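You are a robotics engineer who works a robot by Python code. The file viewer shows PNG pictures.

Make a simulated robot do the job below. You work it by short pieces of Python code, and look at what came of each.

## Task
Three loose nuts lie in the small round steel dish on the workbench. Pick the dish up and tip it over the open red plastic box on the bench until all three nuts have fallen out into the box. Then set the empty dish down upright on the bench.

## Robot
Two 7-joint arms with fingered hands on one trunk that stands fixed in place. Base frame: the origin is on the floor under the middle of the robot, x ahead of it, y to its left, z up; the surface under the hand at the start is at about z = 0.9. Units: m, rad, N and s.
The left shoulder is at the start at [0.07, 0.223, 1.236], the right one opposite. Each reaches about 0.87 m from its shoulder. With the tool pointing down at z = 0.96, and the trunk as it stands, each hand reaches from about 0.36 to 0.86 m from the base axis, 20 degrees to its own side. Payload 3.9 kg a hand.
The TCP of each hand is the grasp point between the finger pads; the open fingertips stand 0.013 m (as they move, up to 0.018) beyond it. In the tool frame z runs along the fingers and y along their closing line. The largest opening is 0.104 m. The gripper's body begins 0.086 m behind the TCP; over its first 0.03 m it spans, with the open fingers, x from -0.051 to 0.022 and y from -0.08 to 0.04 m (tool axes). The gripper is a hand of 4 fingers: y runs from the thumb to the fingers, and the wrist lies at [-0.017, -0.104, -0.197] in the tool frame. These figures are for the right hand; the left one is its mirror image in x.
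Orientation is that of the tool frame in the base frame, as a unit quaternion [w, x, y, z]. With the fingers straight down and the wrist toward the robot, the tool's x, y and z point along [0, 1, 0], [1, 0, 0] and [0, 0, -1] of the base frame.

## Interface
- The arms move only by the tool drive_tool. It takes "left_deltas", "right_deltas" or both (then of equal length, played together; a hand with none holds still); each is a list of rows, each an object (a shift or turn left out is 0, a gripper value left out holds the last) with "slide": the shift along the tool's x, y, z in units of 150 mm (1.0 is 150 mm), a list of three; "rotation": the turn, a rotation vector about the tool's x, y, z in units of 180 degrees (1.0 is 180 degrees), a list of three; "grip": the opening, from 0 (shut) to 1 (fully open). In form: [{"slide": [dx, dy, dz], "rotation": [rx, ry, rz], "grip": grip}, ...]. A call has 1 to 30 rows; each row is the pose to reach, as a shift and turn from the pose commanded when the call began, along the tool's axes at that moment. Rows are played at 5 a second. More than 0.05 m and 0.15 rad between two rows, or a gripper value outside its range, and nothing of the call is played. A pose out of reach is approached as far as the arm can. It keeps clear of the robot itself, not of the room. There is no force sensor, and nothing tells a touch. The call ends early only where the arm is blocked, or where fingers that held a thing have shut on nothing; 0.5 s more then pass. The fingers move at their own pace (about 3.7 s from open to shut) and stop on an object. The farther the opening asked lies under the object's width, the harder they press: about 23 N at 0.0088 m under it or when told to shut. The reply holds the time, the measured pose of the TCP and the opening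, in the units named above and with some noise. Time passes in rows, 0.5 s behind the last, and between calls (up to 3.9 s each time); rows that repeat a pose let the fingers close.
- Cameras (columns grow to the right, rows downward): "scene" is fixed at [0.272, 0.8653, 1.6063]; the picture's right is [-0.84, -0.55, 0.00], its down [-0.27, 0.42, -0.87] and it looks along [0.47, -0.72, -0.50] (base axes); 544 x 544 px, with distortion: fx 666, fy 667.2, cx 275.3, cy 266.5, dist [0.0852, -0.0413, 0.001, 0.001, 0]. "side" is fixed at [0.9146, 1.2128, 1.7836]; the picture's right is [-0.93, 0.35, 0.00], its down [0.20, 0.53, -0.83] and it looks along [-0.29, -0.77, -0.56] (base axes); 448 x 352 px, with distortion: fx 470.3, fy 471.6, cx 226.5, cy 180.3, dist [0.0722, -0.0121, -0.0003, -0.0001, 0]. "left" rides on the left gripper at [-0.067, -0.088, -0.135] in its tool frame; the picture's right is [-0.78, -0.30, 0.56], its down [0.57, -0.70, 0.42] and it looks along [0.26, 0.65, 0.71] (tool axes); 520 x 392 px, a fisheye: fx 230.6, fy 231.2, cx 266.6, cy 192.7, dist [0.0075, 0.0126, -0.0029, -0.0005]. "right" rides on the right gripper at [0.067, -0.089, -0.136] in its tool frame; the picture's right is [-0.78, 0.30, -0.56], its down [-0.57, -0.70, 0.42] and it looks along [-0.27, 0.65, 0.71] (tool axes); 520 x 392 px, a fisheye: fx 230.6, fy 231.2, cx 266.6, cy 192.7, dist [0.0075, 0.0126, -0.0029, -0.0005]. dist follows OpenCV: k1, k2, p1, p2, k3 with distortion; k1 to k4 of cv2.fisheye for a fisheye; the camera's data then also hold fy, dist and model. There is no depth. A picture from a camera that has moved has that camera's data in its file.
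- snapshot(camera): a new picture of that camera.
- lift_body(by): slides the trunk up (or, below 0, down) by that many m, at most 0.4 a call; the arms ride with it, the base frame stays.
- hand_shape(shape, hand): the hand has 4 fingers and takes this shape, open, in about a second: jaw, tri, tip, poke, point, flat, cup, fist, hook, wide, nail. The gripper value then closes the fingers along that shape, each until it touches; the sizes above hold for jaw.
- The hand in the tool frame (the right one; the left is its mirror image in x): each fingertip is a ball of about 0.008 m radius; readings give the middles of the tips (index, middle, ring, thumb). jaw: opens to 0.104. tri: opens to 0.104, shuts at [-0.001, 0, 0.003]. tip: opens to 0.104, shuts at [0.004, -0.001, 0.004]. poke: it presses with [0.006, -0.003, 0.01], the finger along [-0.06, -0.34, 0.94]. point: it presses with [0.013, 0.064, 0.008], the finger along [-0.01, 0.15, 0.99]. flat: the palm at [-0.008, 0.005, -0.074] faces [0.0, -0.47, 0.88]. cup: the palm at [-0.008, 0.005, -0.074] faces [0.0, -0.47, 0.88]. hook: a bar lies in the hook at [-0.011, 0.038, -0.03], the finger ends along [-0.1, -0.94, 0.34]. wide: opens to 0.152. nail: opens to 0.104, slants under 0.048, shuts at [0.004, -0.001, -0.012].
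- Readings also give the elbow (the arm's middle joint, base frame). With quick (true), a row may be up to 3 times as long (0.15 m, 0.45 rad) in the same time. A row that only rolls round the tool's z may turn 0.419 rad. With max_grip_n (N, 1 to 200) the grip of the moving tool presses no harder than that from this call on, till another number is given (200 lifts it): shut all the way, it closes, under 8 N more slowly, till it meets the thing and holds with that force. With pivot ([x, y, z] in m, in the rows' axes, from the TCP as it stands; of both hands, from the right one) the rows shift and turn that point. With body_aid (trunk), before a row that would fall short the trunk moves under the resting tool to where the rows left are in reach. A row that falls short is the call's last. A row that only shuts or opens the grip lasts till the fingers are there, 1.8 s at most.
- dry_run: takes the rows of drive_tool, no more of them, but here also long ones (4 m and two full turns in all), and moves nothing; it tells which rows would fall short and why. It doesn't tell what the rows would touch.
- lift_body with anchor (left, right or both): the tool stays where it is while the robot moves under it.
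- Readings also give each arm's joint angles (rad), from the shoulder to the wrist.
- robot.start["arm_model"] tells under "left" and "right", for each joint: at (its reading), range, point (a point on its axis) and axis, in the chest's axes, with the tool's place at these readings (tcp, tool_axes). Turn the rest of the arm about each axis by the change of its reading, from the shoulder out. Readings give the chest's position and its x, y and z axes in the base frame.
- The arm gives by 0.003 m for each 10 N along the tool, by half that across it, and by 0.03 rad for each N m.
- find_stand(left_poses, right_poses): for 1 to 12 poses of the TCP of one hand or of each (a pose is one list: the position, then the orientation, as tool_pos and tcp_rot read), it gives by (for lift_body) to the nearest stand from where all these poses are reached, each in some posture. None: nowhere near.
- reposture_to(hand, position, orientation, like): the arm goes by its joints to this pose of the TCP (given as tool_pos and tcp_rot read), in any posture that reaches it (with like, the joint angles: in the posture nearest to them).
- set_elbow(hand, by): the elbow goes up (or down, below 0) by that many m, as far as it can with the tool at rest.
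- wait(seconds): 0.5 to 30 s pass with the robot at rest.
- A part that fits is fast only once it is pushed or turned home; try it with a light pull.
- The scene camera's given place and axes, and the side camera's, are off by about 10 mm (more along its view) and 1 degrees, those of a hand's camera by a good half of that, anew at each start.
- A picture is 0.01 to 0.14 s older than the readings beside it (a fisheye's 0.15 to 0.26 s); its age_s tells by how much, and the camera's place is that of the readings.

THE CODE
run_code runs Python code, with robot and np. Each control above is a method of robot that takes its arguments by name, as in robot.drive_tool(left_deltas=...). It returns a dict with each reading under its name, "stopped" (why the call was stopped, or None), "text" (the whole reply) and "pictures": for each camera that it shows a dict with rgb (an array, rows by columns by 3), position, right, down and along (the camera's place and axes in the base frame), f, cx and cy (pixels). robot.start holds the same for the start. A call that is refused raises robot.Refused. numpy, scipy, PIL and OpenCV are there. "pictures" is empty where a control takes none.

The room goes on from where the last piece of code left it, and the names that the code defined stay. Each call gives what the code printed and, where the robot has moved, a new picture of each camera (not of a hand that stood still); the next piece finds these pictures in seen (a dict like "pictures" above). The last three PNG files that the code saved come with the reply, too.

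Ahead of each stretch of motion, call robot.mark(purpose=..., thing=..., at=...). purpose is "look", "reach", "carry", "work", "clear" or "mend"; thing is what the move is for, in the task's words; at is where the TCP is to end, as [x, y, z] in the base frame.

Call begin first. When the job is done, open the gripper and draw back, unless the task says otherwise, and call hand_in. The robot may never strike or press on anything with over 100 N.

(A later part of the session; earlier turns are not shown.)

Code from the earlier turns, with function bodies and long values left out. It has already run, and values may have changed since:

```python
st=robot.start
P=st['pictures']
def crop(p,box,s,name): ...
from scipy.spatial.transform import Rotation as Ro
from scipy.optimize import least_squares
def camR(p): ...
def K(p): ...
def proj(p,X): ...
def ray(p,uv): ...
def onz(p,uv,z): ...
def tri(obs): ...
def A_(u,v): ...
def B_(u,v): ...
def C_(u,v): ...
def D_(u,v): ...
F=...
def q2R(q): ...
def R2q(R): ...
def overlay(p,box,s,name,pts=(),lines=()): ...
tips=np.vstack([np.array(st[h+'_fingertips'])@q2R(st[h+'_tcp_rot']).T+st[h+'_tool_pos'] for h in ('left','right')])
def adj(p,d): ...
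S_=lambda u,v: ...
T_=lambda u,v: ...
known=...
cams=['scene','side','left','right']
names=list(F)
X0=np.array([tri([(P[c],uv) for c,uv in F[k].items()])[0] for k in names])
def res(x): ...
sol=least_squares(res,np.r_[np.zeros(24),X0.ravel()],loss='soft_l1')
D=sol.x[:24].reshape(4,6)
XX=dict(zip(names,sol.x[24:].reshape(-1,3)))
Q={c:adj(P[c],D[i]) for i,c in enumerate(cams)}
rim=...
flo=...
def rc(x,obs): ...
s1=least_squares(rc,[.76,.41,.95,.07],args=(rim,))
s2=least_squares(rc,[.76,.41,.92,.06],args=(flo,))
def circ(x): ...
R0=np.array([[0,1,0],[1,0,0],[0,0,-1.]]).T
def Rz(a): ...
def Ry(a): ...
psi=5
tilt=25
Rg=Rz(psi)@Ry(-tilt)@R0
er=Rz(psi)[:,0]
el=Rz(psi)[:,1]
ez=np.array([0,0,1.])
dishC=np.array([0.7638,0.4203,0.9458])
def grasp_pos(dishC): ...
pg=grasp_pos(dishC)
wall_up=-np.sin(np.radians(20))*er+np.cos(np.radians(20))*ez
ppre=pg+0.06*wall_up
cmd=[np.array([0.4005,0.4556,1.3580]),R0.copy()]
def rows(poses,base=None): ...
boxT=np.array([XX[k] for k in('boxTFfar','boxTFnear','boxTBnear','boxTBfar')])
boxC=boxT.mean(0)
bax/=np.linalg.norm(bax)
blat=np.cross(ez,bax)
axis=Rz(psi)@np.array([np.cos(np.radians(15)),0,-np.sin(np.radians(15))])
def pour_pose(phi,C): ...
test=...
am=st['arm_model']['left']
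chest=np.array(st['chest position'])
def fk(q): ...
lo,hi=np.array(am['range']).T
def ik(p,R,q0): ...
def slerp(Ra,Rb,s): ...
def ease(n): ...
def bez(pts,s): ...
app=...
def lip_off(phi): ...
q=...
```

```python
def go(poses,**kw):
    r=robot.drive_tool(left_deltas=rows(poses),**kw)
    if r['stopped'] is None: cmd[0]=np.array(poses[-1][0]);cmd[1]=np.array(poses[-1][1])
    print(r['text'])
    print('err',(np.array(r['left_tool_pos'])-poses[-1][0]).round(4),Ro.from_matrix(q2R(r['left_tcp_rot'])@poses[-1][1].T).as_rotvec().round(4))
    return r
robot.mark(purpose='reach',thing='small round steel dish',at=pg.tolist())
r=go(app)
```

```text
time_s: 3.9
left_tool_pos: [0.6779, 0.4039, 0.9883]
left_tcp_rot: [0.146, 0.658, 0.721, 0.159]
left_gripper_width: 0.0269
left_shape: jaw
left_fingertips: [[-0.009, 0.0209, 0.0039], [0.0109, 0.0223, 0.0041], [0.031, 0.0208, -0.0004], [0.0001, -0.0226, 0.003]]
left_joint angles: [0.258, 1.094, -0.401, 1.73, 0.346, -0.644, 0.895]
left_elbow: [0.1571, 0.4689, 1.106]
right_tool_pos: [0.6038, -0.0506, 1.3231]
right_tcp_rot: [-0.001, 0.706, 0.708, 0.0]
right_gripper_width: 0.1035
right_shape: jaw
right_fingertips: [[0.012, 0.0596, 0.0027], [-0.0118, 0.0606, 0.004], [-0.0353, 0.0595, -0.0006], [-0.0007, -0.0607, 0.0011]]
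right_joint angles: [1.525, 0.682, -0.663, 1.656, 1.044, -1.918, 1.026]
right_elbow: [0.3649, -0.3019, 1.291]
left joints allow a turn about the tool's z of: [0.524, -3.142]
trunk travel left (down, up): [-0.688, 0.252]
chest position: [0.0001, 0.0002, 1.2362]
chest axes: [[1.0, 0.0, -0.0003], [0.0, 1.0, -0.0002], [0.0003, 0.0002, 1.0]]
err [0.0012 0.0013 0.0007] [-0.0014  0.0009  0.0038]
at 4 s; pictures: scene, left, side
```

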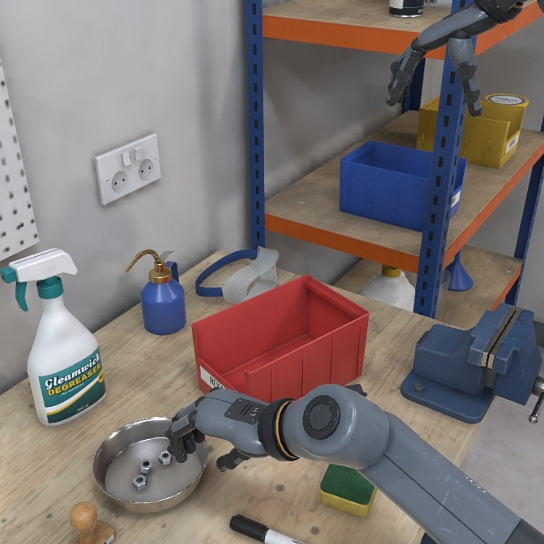

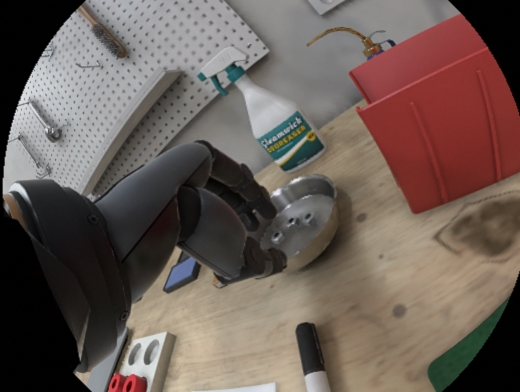

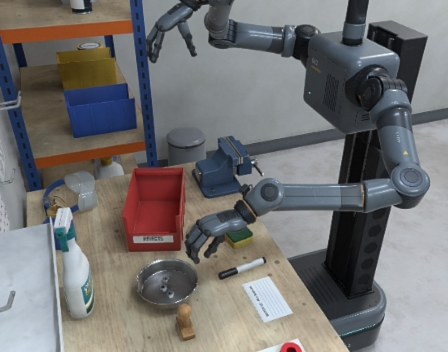

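```python
S1=dict(seen); r1=r
S1['left']=robot.snapshot(camera='left')['pictures']['left']
def adjL(p,d):
    T=camR(p)@camR(P['left']).T
    return adj(p,np.r_[T@d[:3],T@d[3:]])
def fix(S,D):
    o={}
    for c in S:
        o[c]=adjL(S[c],D[2]) if c=='left' else adj(S[c],D[cams.index(c)])
    return o
Q1=fix(S1,D)
def tipsof(r): return np.array(r['left_fingertips'])@q2R(r['left_tcp_rot']).T+r['left_tool_pos']
t1=tipsof(r1); pts=np.vstack([t1,list(XX.values())])
overlay(Q1['left'],(220,60,460,380),4,'a.png',pts,[circ(s1.x),circ(s2.x)])
overlay(Q1['scene'],(80,380,280,530),6,'b.png',pts)
overlay(Q1['side'],(130,200,270,320),8,'c.png',pts)
```

```text
at 4 s; pictures: a.png, b.png, c.png
```

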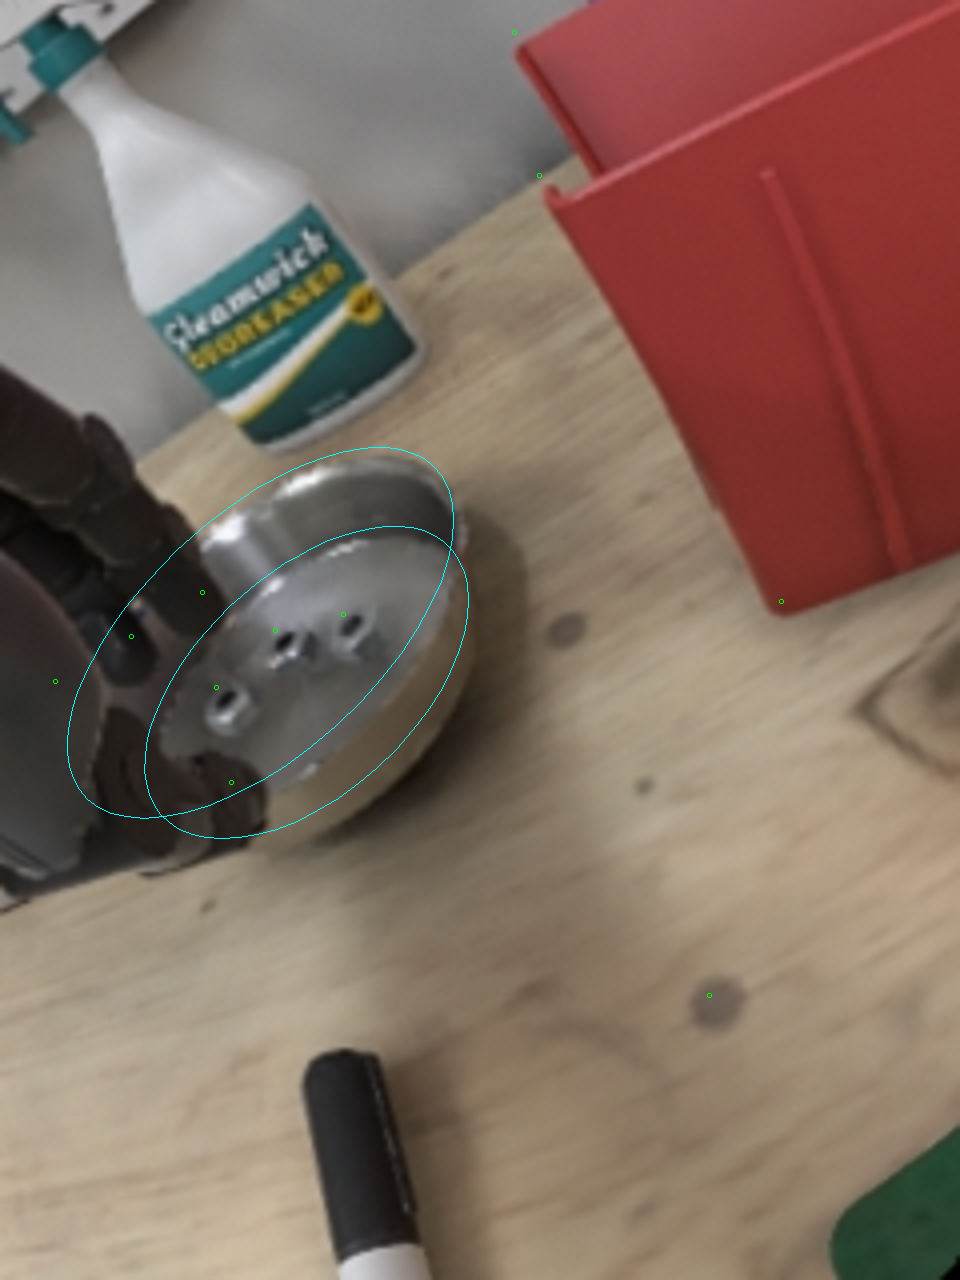

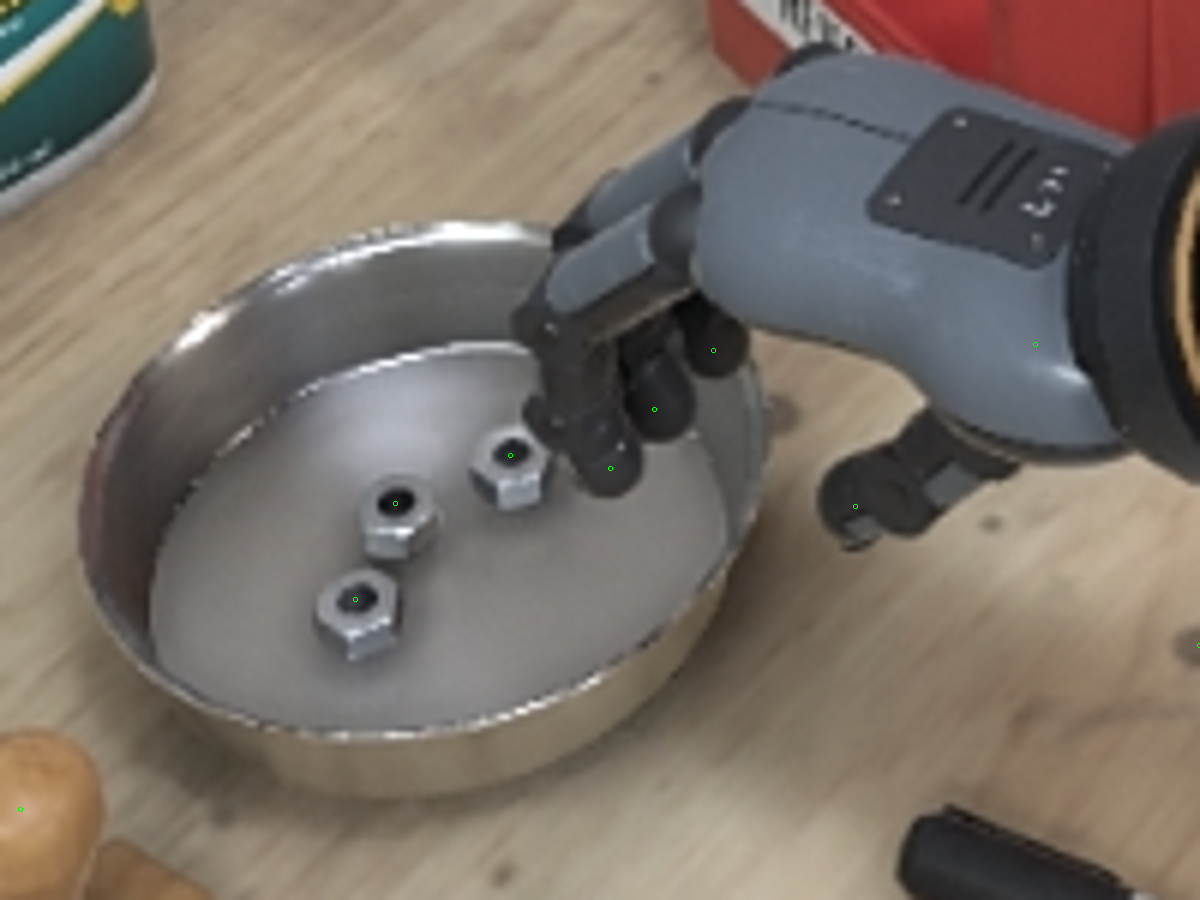

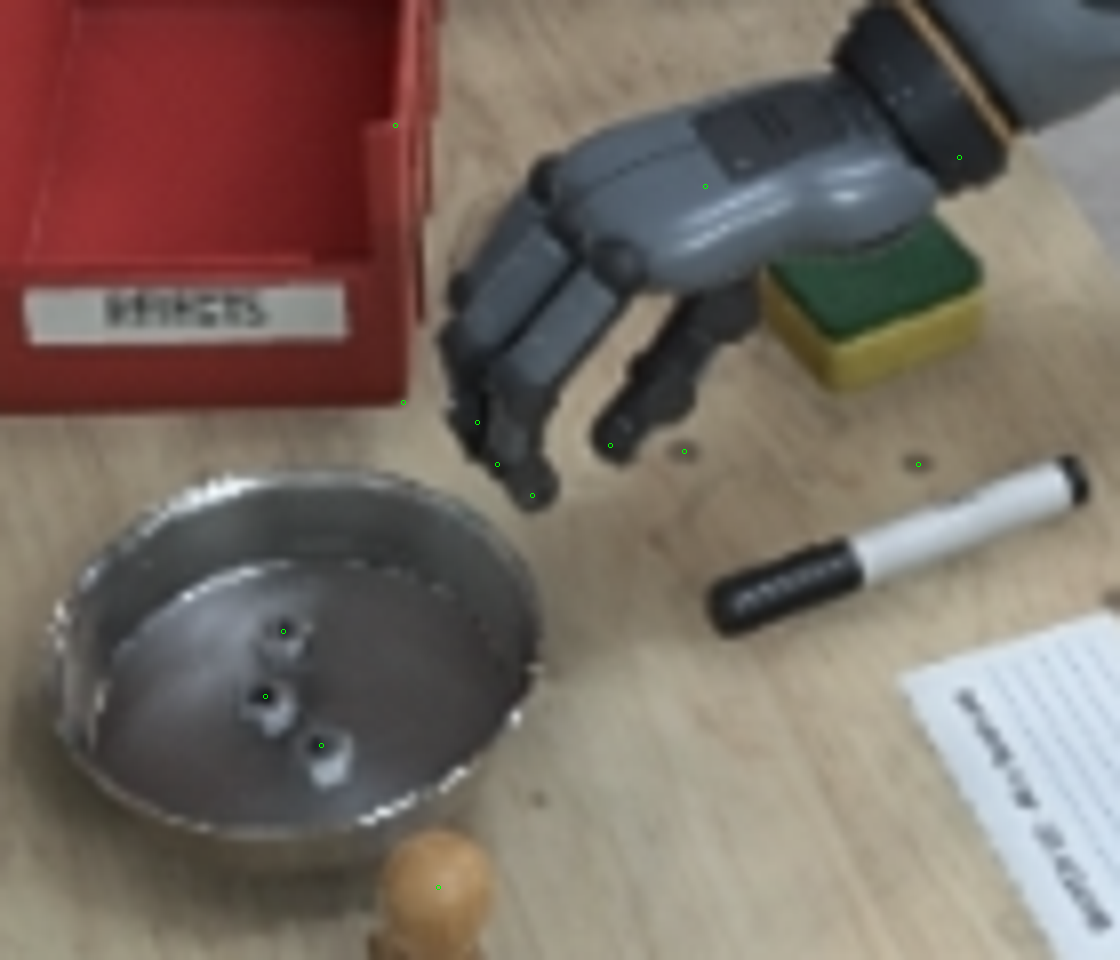

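```python
def mk(x0,y0,s): return lambda u,v:np.array([x0+(u+.5)/s-.5,y0+(v+.5)/s-.5])
a_=mk(220,60,4);b_=mk(80,380,6);c_=mk(130,200,8)
L1={'nut1':a_(351,626),'nut2':a_(286,642),'nut3':a_(226,699),'boxTFfar':a_(518,51),'boxTFnear':a_(551,203),'boxBFnear':a_(778,617),'knot1':a_(718,1004)}
for k,v in L1.items(): F[k]['left1']=v
F['knot4']={'scene':b_(991,523),'left1':a_(644,786),'side':B_(468,553)}
F['knot5']={'scene':b_(503,875),'left1':a_(208,906),'side':c_(539,799)}
F['knot6']={'scene':b_(775,412),'left1':a_(565,631),'left':C_(424,490)}
known2=known+[('scene',t1[2],b_(607,463),.5),('scene',t1[1],b_(660,405),.5),('scene',t1[0],b_(714,343),.5),('scene',t1[3],b_(853,500),.6),('side',t1[2],c_(533,487),.5),('side',t1[3],c_(615,436),.5)]
names=list(F); PP=dict(P); PP['left1']=S1['left']
X0=np.array([tri([(PP[c],uv) for c,uv in F[k].items()])[0] for k in names])
def mkQ(D):
    Q={c:adj(P[c],D[i]) for i,c in enumerate(cams)}; Q['left1']=adjL(S1['left'],D[2]); return Q
def res(x):
    D=x[:24].reshape(4,6); X=x[24:].reshape(-1,3); Q=mkQ(D); r=[]
    for i,c in enumerate(cams):
        s=1 if i<2 else .55
        r+=list((D[i,:3]@camR(P[c]))/(np.array([.007,.007,.015])*s))+list(D[i,3:]/(.012*s))
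    for j,k in enumerate(names):
        for c,uv in F[k].items(): r+=list((proj(Q[c],X[j])[0]-uv)/(1 if k[:3] in('box','spo') else .4))
    for c,Y,uv,s in known2: r+=list((proj(Q[c],Y)[0]-uv)/s)
    z=[X[names.index(k),2] for k in names if k.startswith('knot')]; r+=list((z-np.mean(z))/.0005)
    z=[X[names.index(k),2] for k in names if k.startswith('boxT')]; r+=list((z-np.mean(z))/.001)
    return np.array(r)
sol=least_squares(res,np.r_[np.zeros(24),X0.ravel()],loss='soft_l1',x_scale=.01)
D=sol.x[:24].reshape(4,6); XX=dict(zip(names,sol.x[24:].reshape(-1,3))); print(D.round(4), np.std(sol.fun))
for k in names: print(k,XX[k].round(4))
Q=mkQ(D)
rim['left1']=[a_(*x) for x in [(205,534),(290,474),(370,456),(440,475),(465,530),(440,635),(380,713),(310,772)]]
flo['left1']=[a_(*x) for x in [(232,620),(275,582),(340,549),(400,536)]]
s1=least_squares(rc,[.76,.41,.95,.07],args=(rim,)); s2=least_squares(rc,[.76,.41,.92,.06],args=(flo,))
print(s1.x.round(4),s1.fun.std(),s2.x.round(4),s2.fun.std())
pts=np.vstack([t1,list(XX.values())])
overlay(Q['left1'],(220,150,380,310),7,'a.png',pts,[circ(s1.x),circ(s2.x)])
```

```text
[[ 0.0058  0.0007  0.0011  0.0056  0.0026 -0.0029]
 [ 0.003   0.0164  0.0013  0.0013  0.0073  0.0084]
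 [-0.0075 -0.0021  0.0168  0.0018  0.0088  0.0021]
 [ 0.0033 -0.0027 -0.0011 -0.0001 -0.003  -0.0038]] 0.528635351211408
nut1 [0.7653 0.3941 0.9224]
nut2 [0.7772 0.4188 0.9223]
nut3 [0.7658 0.4438 0.9225]
boxTFfar [0.8315 0.2456 1.025 ]
boxTFnear [0.6957 0.2901 1.0251]
boxTBfar [0.7617 0.0257 1.0251]
boxTBnear [0.6218 0.0694 1.0252]
boxBFnear [0.6962 0.2853 0.9026]
knot1 [0.6145 0.3383 0.9003]
knot2 [0.5423 0.3711 0.9003]
knot3 [0.4662 0.2251 0.9005]
stamp [0.7556 0.5412 0.9632]
spongeA [0.5725 0.2405 0.9279]
knot4 [0.6741 0.3351 0.9005]
knot5 [0.7048 0.4675 0.9005]
knot6 [0.7366 0.3363 0.9009]
[0.7653 0.4187 0.942  0.0742] 0.0015042739800945983 [0.7656 0.4189 0.9137 0.0633] 0.0010509776247113137
at 4 s; pictures: a.png
```

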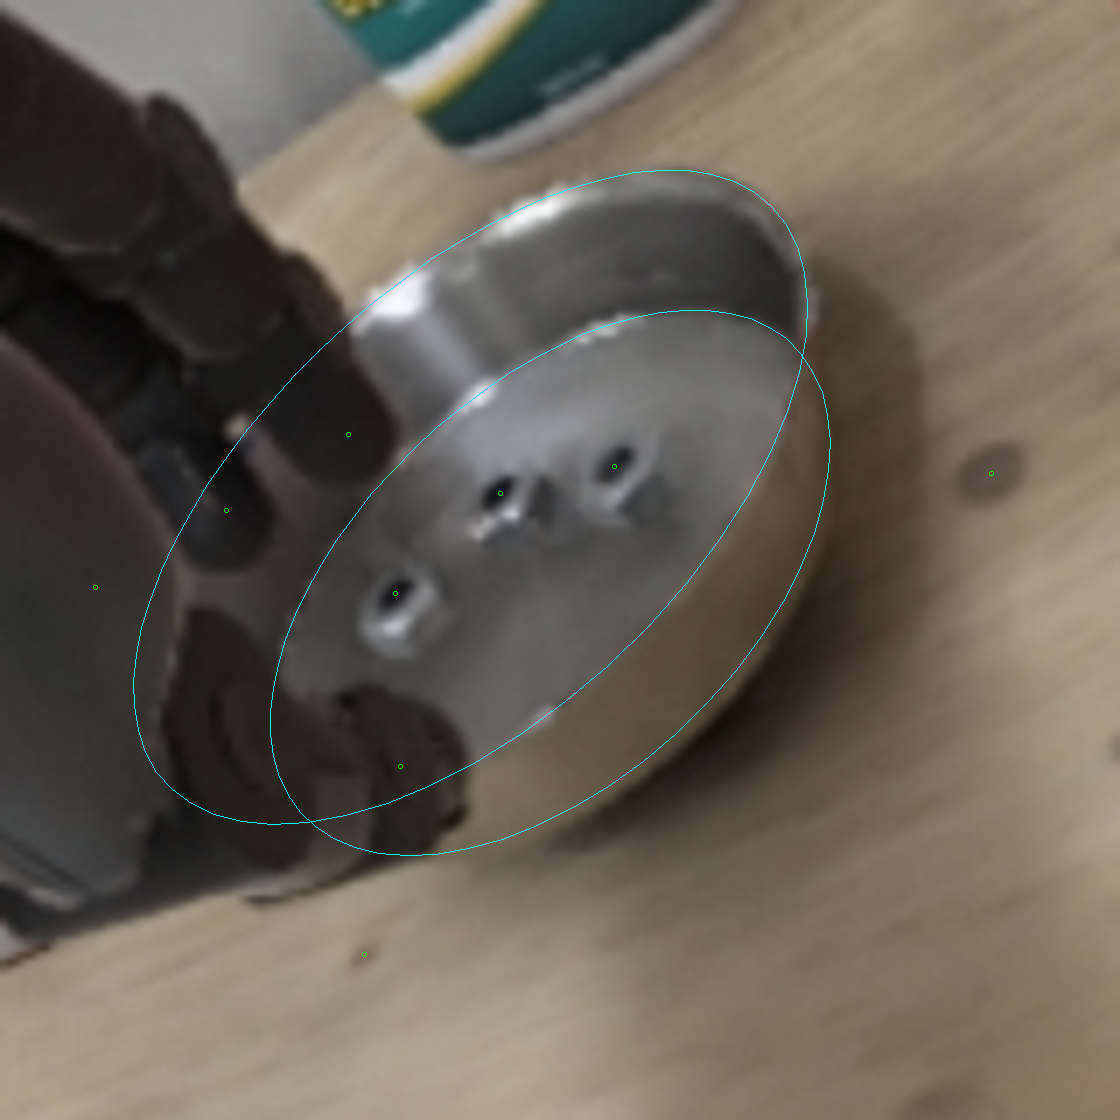

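```python
dishC=np.array([0.7654,0.4188,0.9415]); pg=grasp_pos(dishC)-[.0005,.0005,0]; print(pg)
boxT=np.array([XX[k] for k in('boxTFfar','boxTFnear','boxTBnear','boxTBfar')]); boxC=boxT.mean(0)
robot.mark(purpose='reach',thing='small round steel dish',at=pg.tolist())
p0=cmd[0].copy()
r=go([(p0+(pg-p0)*s,Rg,0.26 if i<4 else 0.2) for i,s in enumerate(ease(6))]+[(pg,Rg,0.0)])
S2=fix({c:robot.snapshot(camera=c)['pictures'][c] for c in('scene','side','left')},D)
overlay(S2['left'],(180,120,380,320),5,'a.png',tipsof(r),[circ(s1.x)])
overlay(S2['scene'],(80,390,280,540),6,'b.png',tipsof(r),[circ(s1.x)])
overlay(S2['side'],(120,210,260,330),8,'c.png',tipsof(r),[circ(s1.x)])
```

```text
[0.69820365 0.40242663 0.92688339]
time_s: 7.0
left_tool_pos: [0.6992, 0.4021, 0.926]
left_tcp_rot: [0.146, 0.658, 0.721, 0.159]
left_gripper_width: 0.0015
left_shape: jaw
left_fingertips: [[-0.0089, 0.0102, 0.0044], [0.0109, 0.0074, 0.0043], [0.031, 0.0131, 0.0003], [0.0003, -0.0047, 0.0013]]
left_joint angles: [0.3, 0.935, -0.456, 1.529, 0.232, -0.538, 0.871]
left_elbow: [0.1723, 0.4416, 1.0735]
right_tool_pos: [0.6045, -0.0507, 1.3232]
right_tcp_rot: [-0.001, 0.707, 0.707, 0.0]
right_gripper_width: 0.1035
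right_shape: jaw
right_fingertips: [[0.012, 0.0596, 0.0027], [-0.0118, 0.0606, 0.004], [-0.0353, 0.0595, -0.0006], [-0.0007, -0.0607, 0.0011]]
right_joint angles: [1.525, 0.682, -0.663, 1.656, 1.044, -1.918, 1.026]
right_elbow: [0.3649, -0.3019, 1.291]
left joints allow a turn about the tool's z of: [0.524, -2.793]
trunk travel left (down, up): [-0.688, 0.252]
chest position: [0.0005, 0.0002, 1.2362]
chest axes: [[1.0, -0.0001, -0.0006], [0.0001, 1.0, -0.0001], [0.0006, 0.0001, 1.0]]
err [ 0.001  -0.0003 -0.0009] [-0.0014  0.0009  0.0038]
at 7 s; pictures: scene, left, side, a.png, b.png, c.png
```

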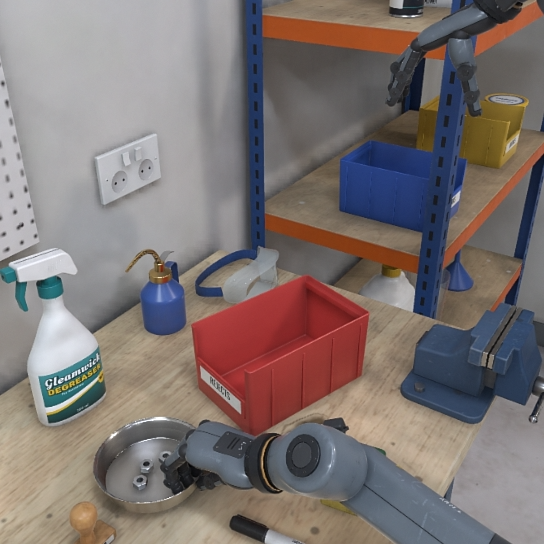

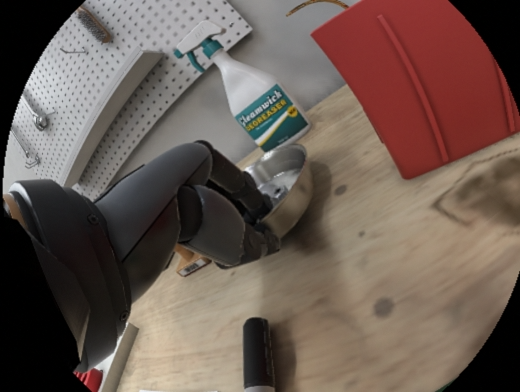

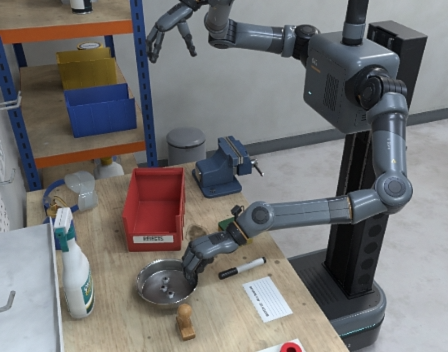

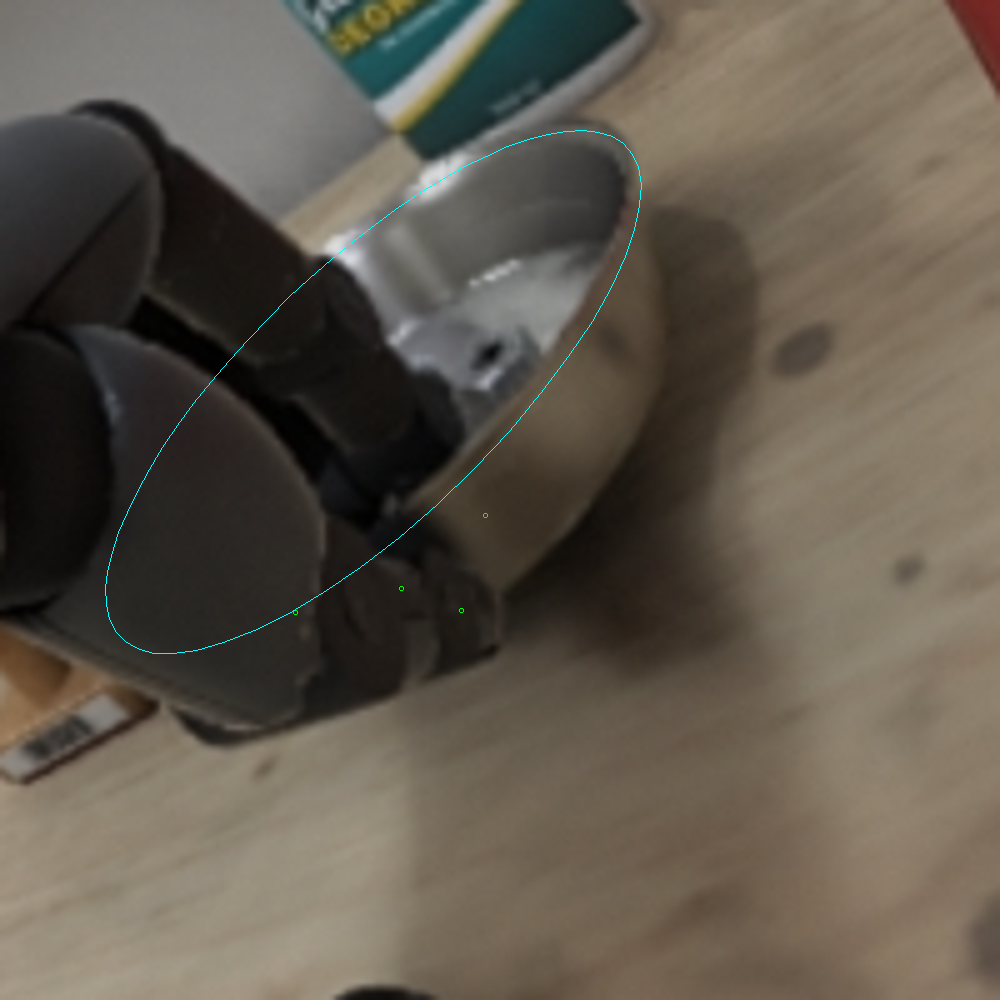

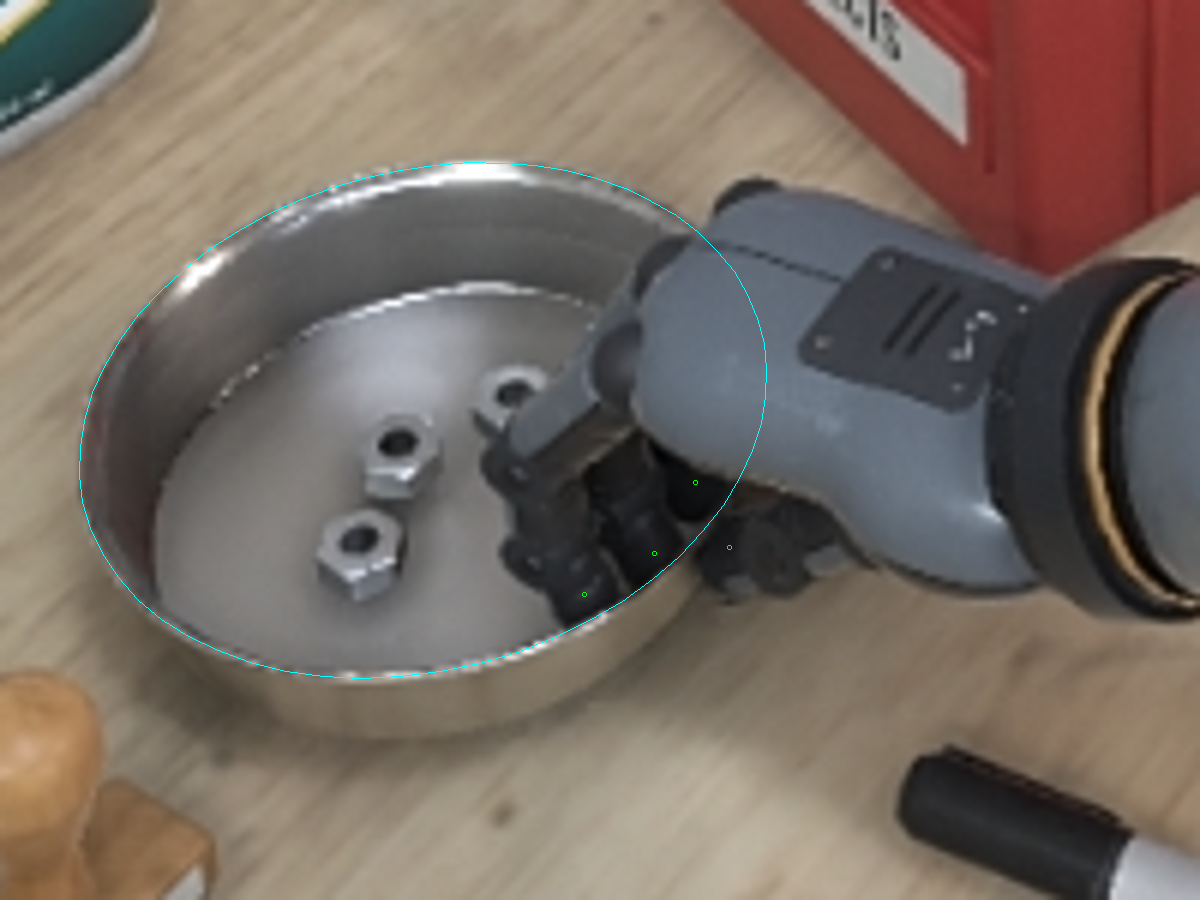

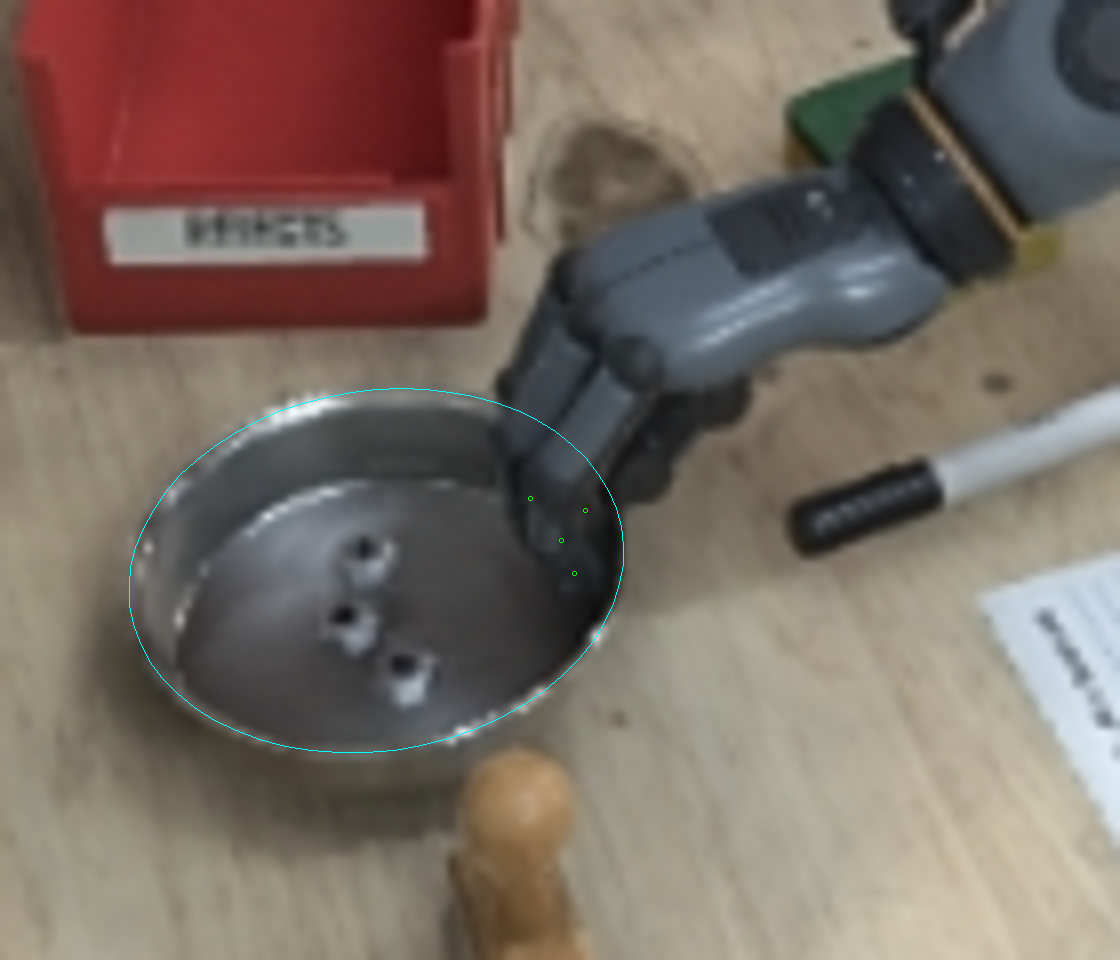

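```python
robot.mark(purpose='carry',thing='small round steel dish',at=[0.66,0.235,1.085])
p0=cmd[0].copy(); p1=p0+[0,0,.05]
r=go([(p0+(p1-p0)*s,Rg,0.0) for s in ease(5)])
def look(): return fix({c:robot.snapshot(camera=c)['pictures'][c] for c in('scene','side','left')},D)
rimT=(circ(s1.x)-np.array([0.6992,0.4021,0.926]))@Rg
def rimnow(r): return rimT@q2R(r['left_tcp_rot']).T+r['left_tool_pos']
S3=look()
overlay(S3['left'],(180,120,380,320),5,'a.png',tipsof(r),[rimnow(r)])
overlay(S3['scene'],(70,360,270,510),6,'b.png',tipsof(r),[rimnow(r)])
overlay(S3['side'],(120,200,260,320),8,'c.png',tipsof(r),[rimnow(r)])
```

```text
time_s: 9.0
left_tool_pos: [0.699, 0.4017, 0.9777]
left_tcp_rot: [0.146, 0.659, 0.721, 0.156]
left_gripper_width: 0.0008
left_shape: jaw
left_fingertips: [[-0.0073, 0.0111, 0.0044], [0.0111, 0.0071, 0.0034], [0.0309, 0.0123, 0.0005], [0.0001, -0.005, 0.0011]]
left_joint angles: [0.342, 1.054, -0.457, 1.634, 0.36, -0.627, 0.869]
left_elbow: [0.1759, 0.4604, 1.1024]
right_tool_pos: [0.6047, -0.0504, 1.3232]
right_tcp_rot: [-0.001, 0.707, 0.707, 0.0]
right_gripper_width: 0.1035
right_shape: jaw
right_fingertips: [[0.012, 0.0596, 0.0027], [-0.0118, 0.0606, 0.004], [-0.0353, 0.0595, -0.0006], [-0.0007, -0.0607, 0.0011]]
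right_joint angles: [1.531, 0.681, -0.663, 1.651, 1.045, -1.92, 1.023]
right_elbow: [0.3644, -0.2999, 1.2919]
left joints allow a turn about the tool's z of: [0.524, -2.793]
trunk travel left (down, up): [-0.688, 0.252]
chest position: [0.0011, 0.0, 1.2357]
chest axes: [[1.0, 0.0, -0.0007], [0.0, 1.0, -0.0004], [0.0007, 0.0004, 1.0]]
err [ 0.0008 -0.0007  0.0008] [-0.0054  0.0052  0.0014]
at 9 s; pictures: scene, left, side, a.png, b.png, c.png
```

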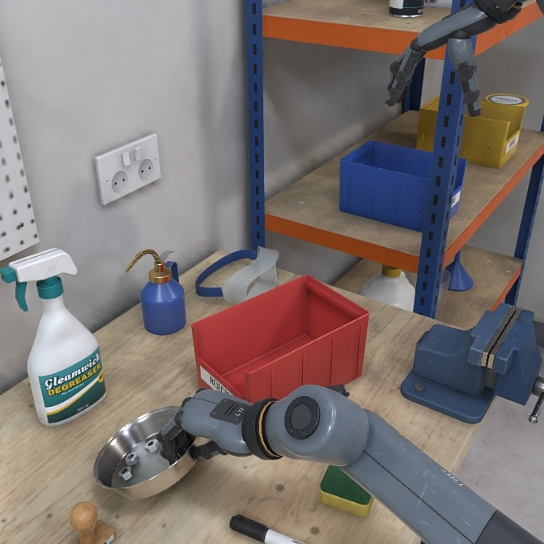

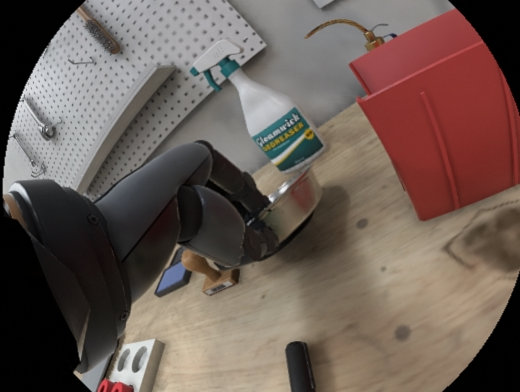

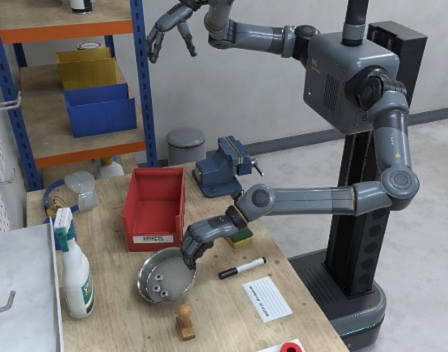

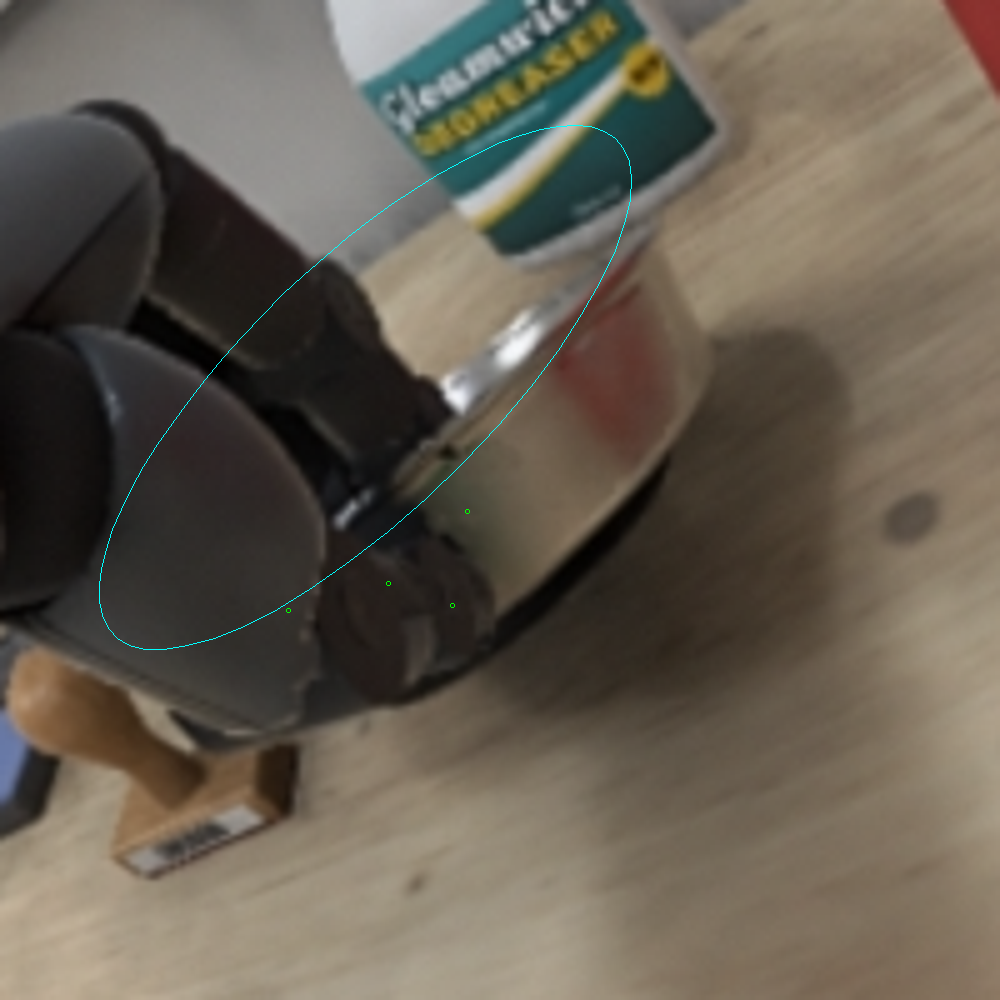

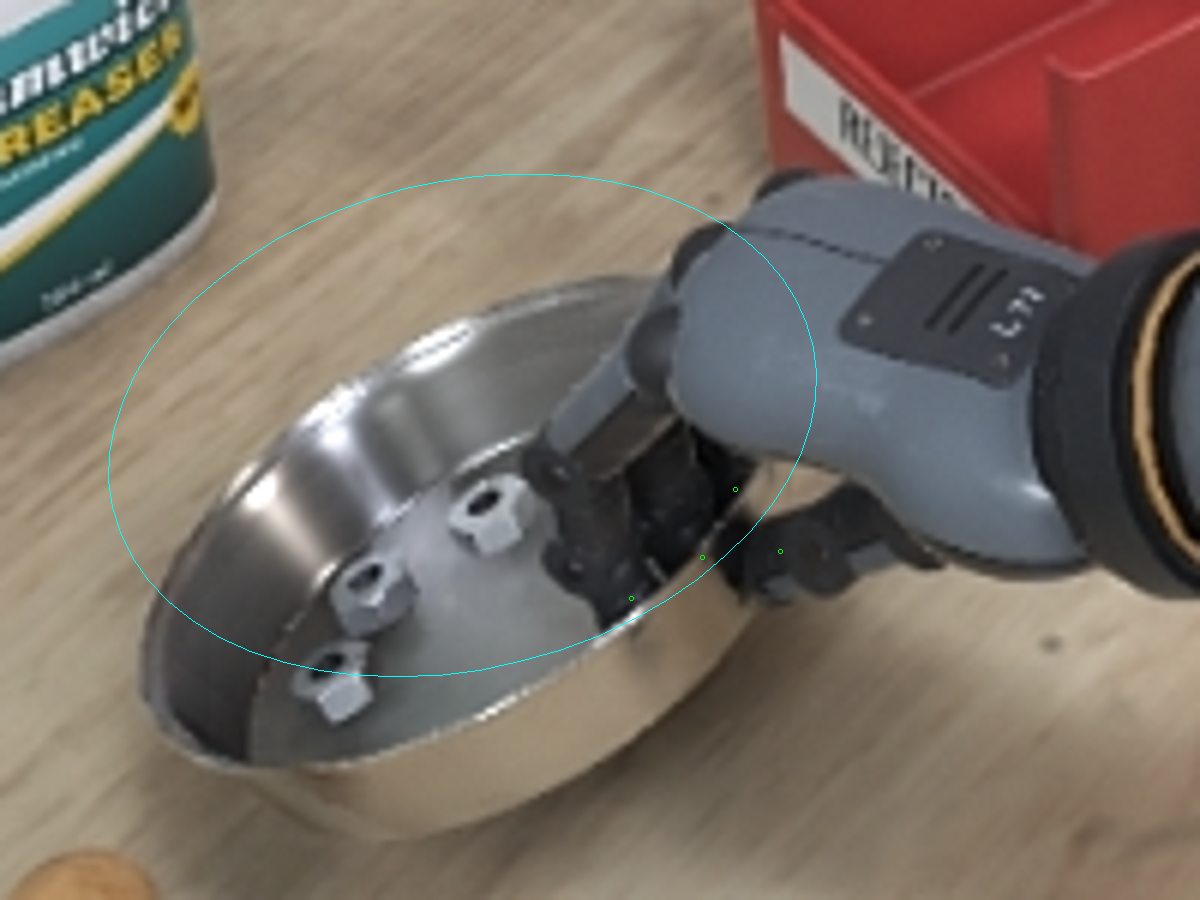

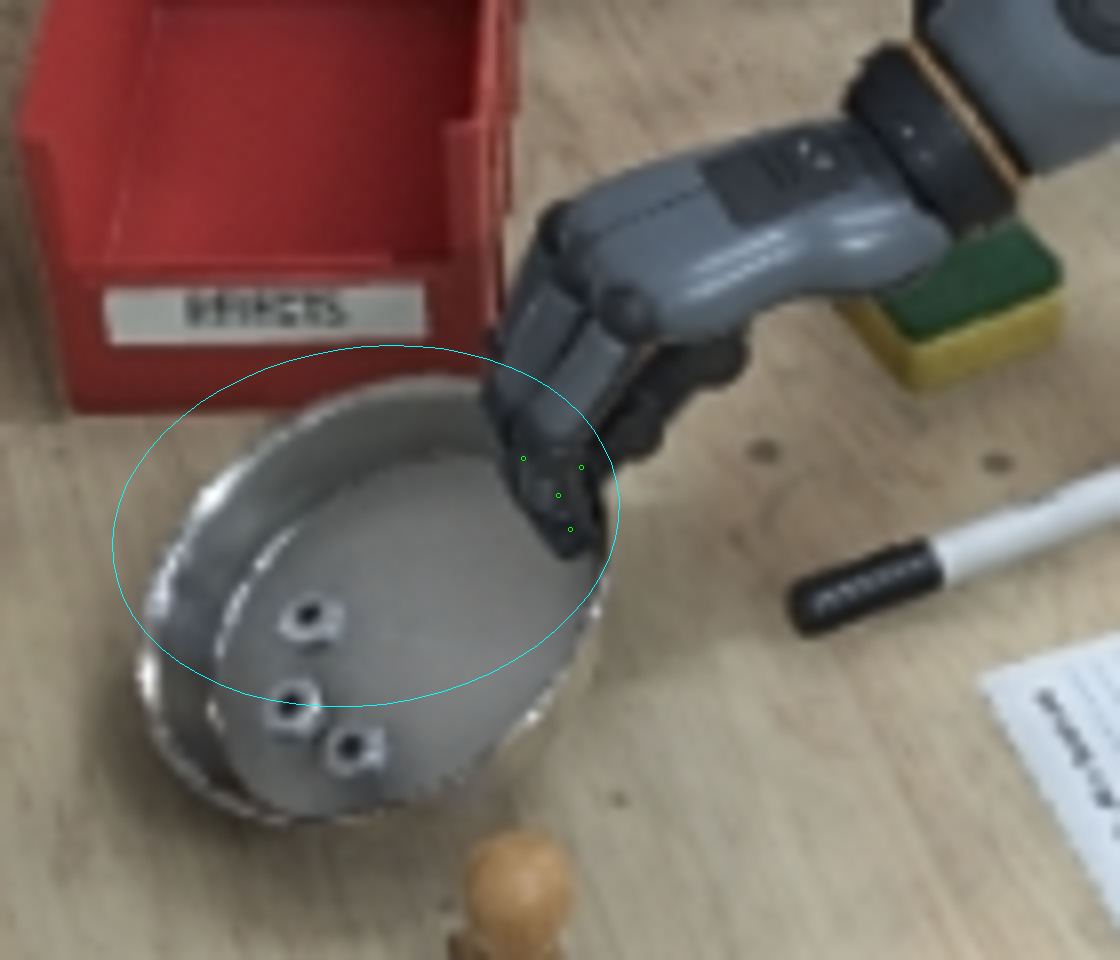

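```python
r3=r
a_=mk(180,120,5);b_=mk(70,360,6);c_=mk(120,200,8)
obs_rim={'scene':[b_(*x) for x in [(141,670),(165,565),(240,470),(340,388),(450,321),(540,286),(620,275),(175,745),(260,770),(380,755),(500,708),(620,627),(720,525)]],
'side':[c_(*x) for x in [(139,680),(152,580),(205,490),(300,415),(420,377),(175,775),(280,822),(400,805),(535,715),(598,610)]],
'left':[a_(*x) for x in [(445,385),(530,307),(655,222),(560,335),(470,415)]]}
obs_flo={'scene':[b_(*x) for x in [(250,720),(280,630),(325,570),(385,520),(500,448)]],'side':[c_(*x) for x in [(212,705),(230,615),(275,545),(360,478),(450,453)]]}
def dishpts(x,rad,h,n=360):
    t=np.linspace(0,2*np.pi,n); R=Ro.from_rotvec([x[3],x[4],0]).as_matrix()
    return np.c_[rad*np.cos(t),rad*np.sin(t),h+0*t]@R.T+x[:3]
def segd(uv,L):
    a=L[:-1];d=L[1:]-a;t=np.clip(((uv-a)*d).sum(1)/(d*d).sum(1),0,1);return np.linalg.norm(a+t[:,None]*d-uv,axis=1).min()
def fitdish(S,orim,oflo,x0):
    def f(x):
        o=[]
        for ob,rad,h in((orim,.0742,0),(oflo,.0633,-.028)):
            for c in ob:
                L=proj(S[c],dishpts(x,rad,h)); o+=[segd(uv,L) for uv in ob[c]]
        return np.array(o)
    s=least_squares(f,x0,x_scale=[.01,.01,.01,.1,.1],loss='soft_l1'); print(s.x.round(4),np.degrees(s.x[3:]),np.sqrt((s.fun**2).mean())); return s.x
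x3=fitdish(S3,obs_rim,obs_flo,[.765,.419,.96,0,.4])
for rad,h in((.064,-.030),(.04,-.041),(.05,-.041),(.055,-.041)): print(rad,h,dishpts(x3,rad,h)[:,2].min())
S3b=look()
overlay(S3b['left'],(220,150,350,280),8,'a.png',tipsof(r),[dishpts(x3,.0742,0),dishpts(x3,.064,-.030),dishpts(x3,.05,-.041)])
overlay(S3b['scene'],(70,360,270,510),6,'b.png',tipsof(r),[dishpts(x3,.0742,0),dishpts(x3,.064,-.030),dishpts(x3,.05,-.041)])
im=S3b['left']['rgb'].astype(float); im=(255*(im/255)**.5); crop({'rgb':im},(220,150,350,280),8,'c.png')
```

```text
[ 0.7661  0.4229  0.9682 -0.1162  0.3578] [-6.65659442 20.5026804 ] 0.5200380226219612
0.064 -0.03 0.9167842999452938
0.04 -0.041 0.9153715930609067
0.05 -0.041 0.9116974570675452
0.055 -0.041 0.9098603890708645
at 9 s; pictures: a.png, b.png, c.png
```

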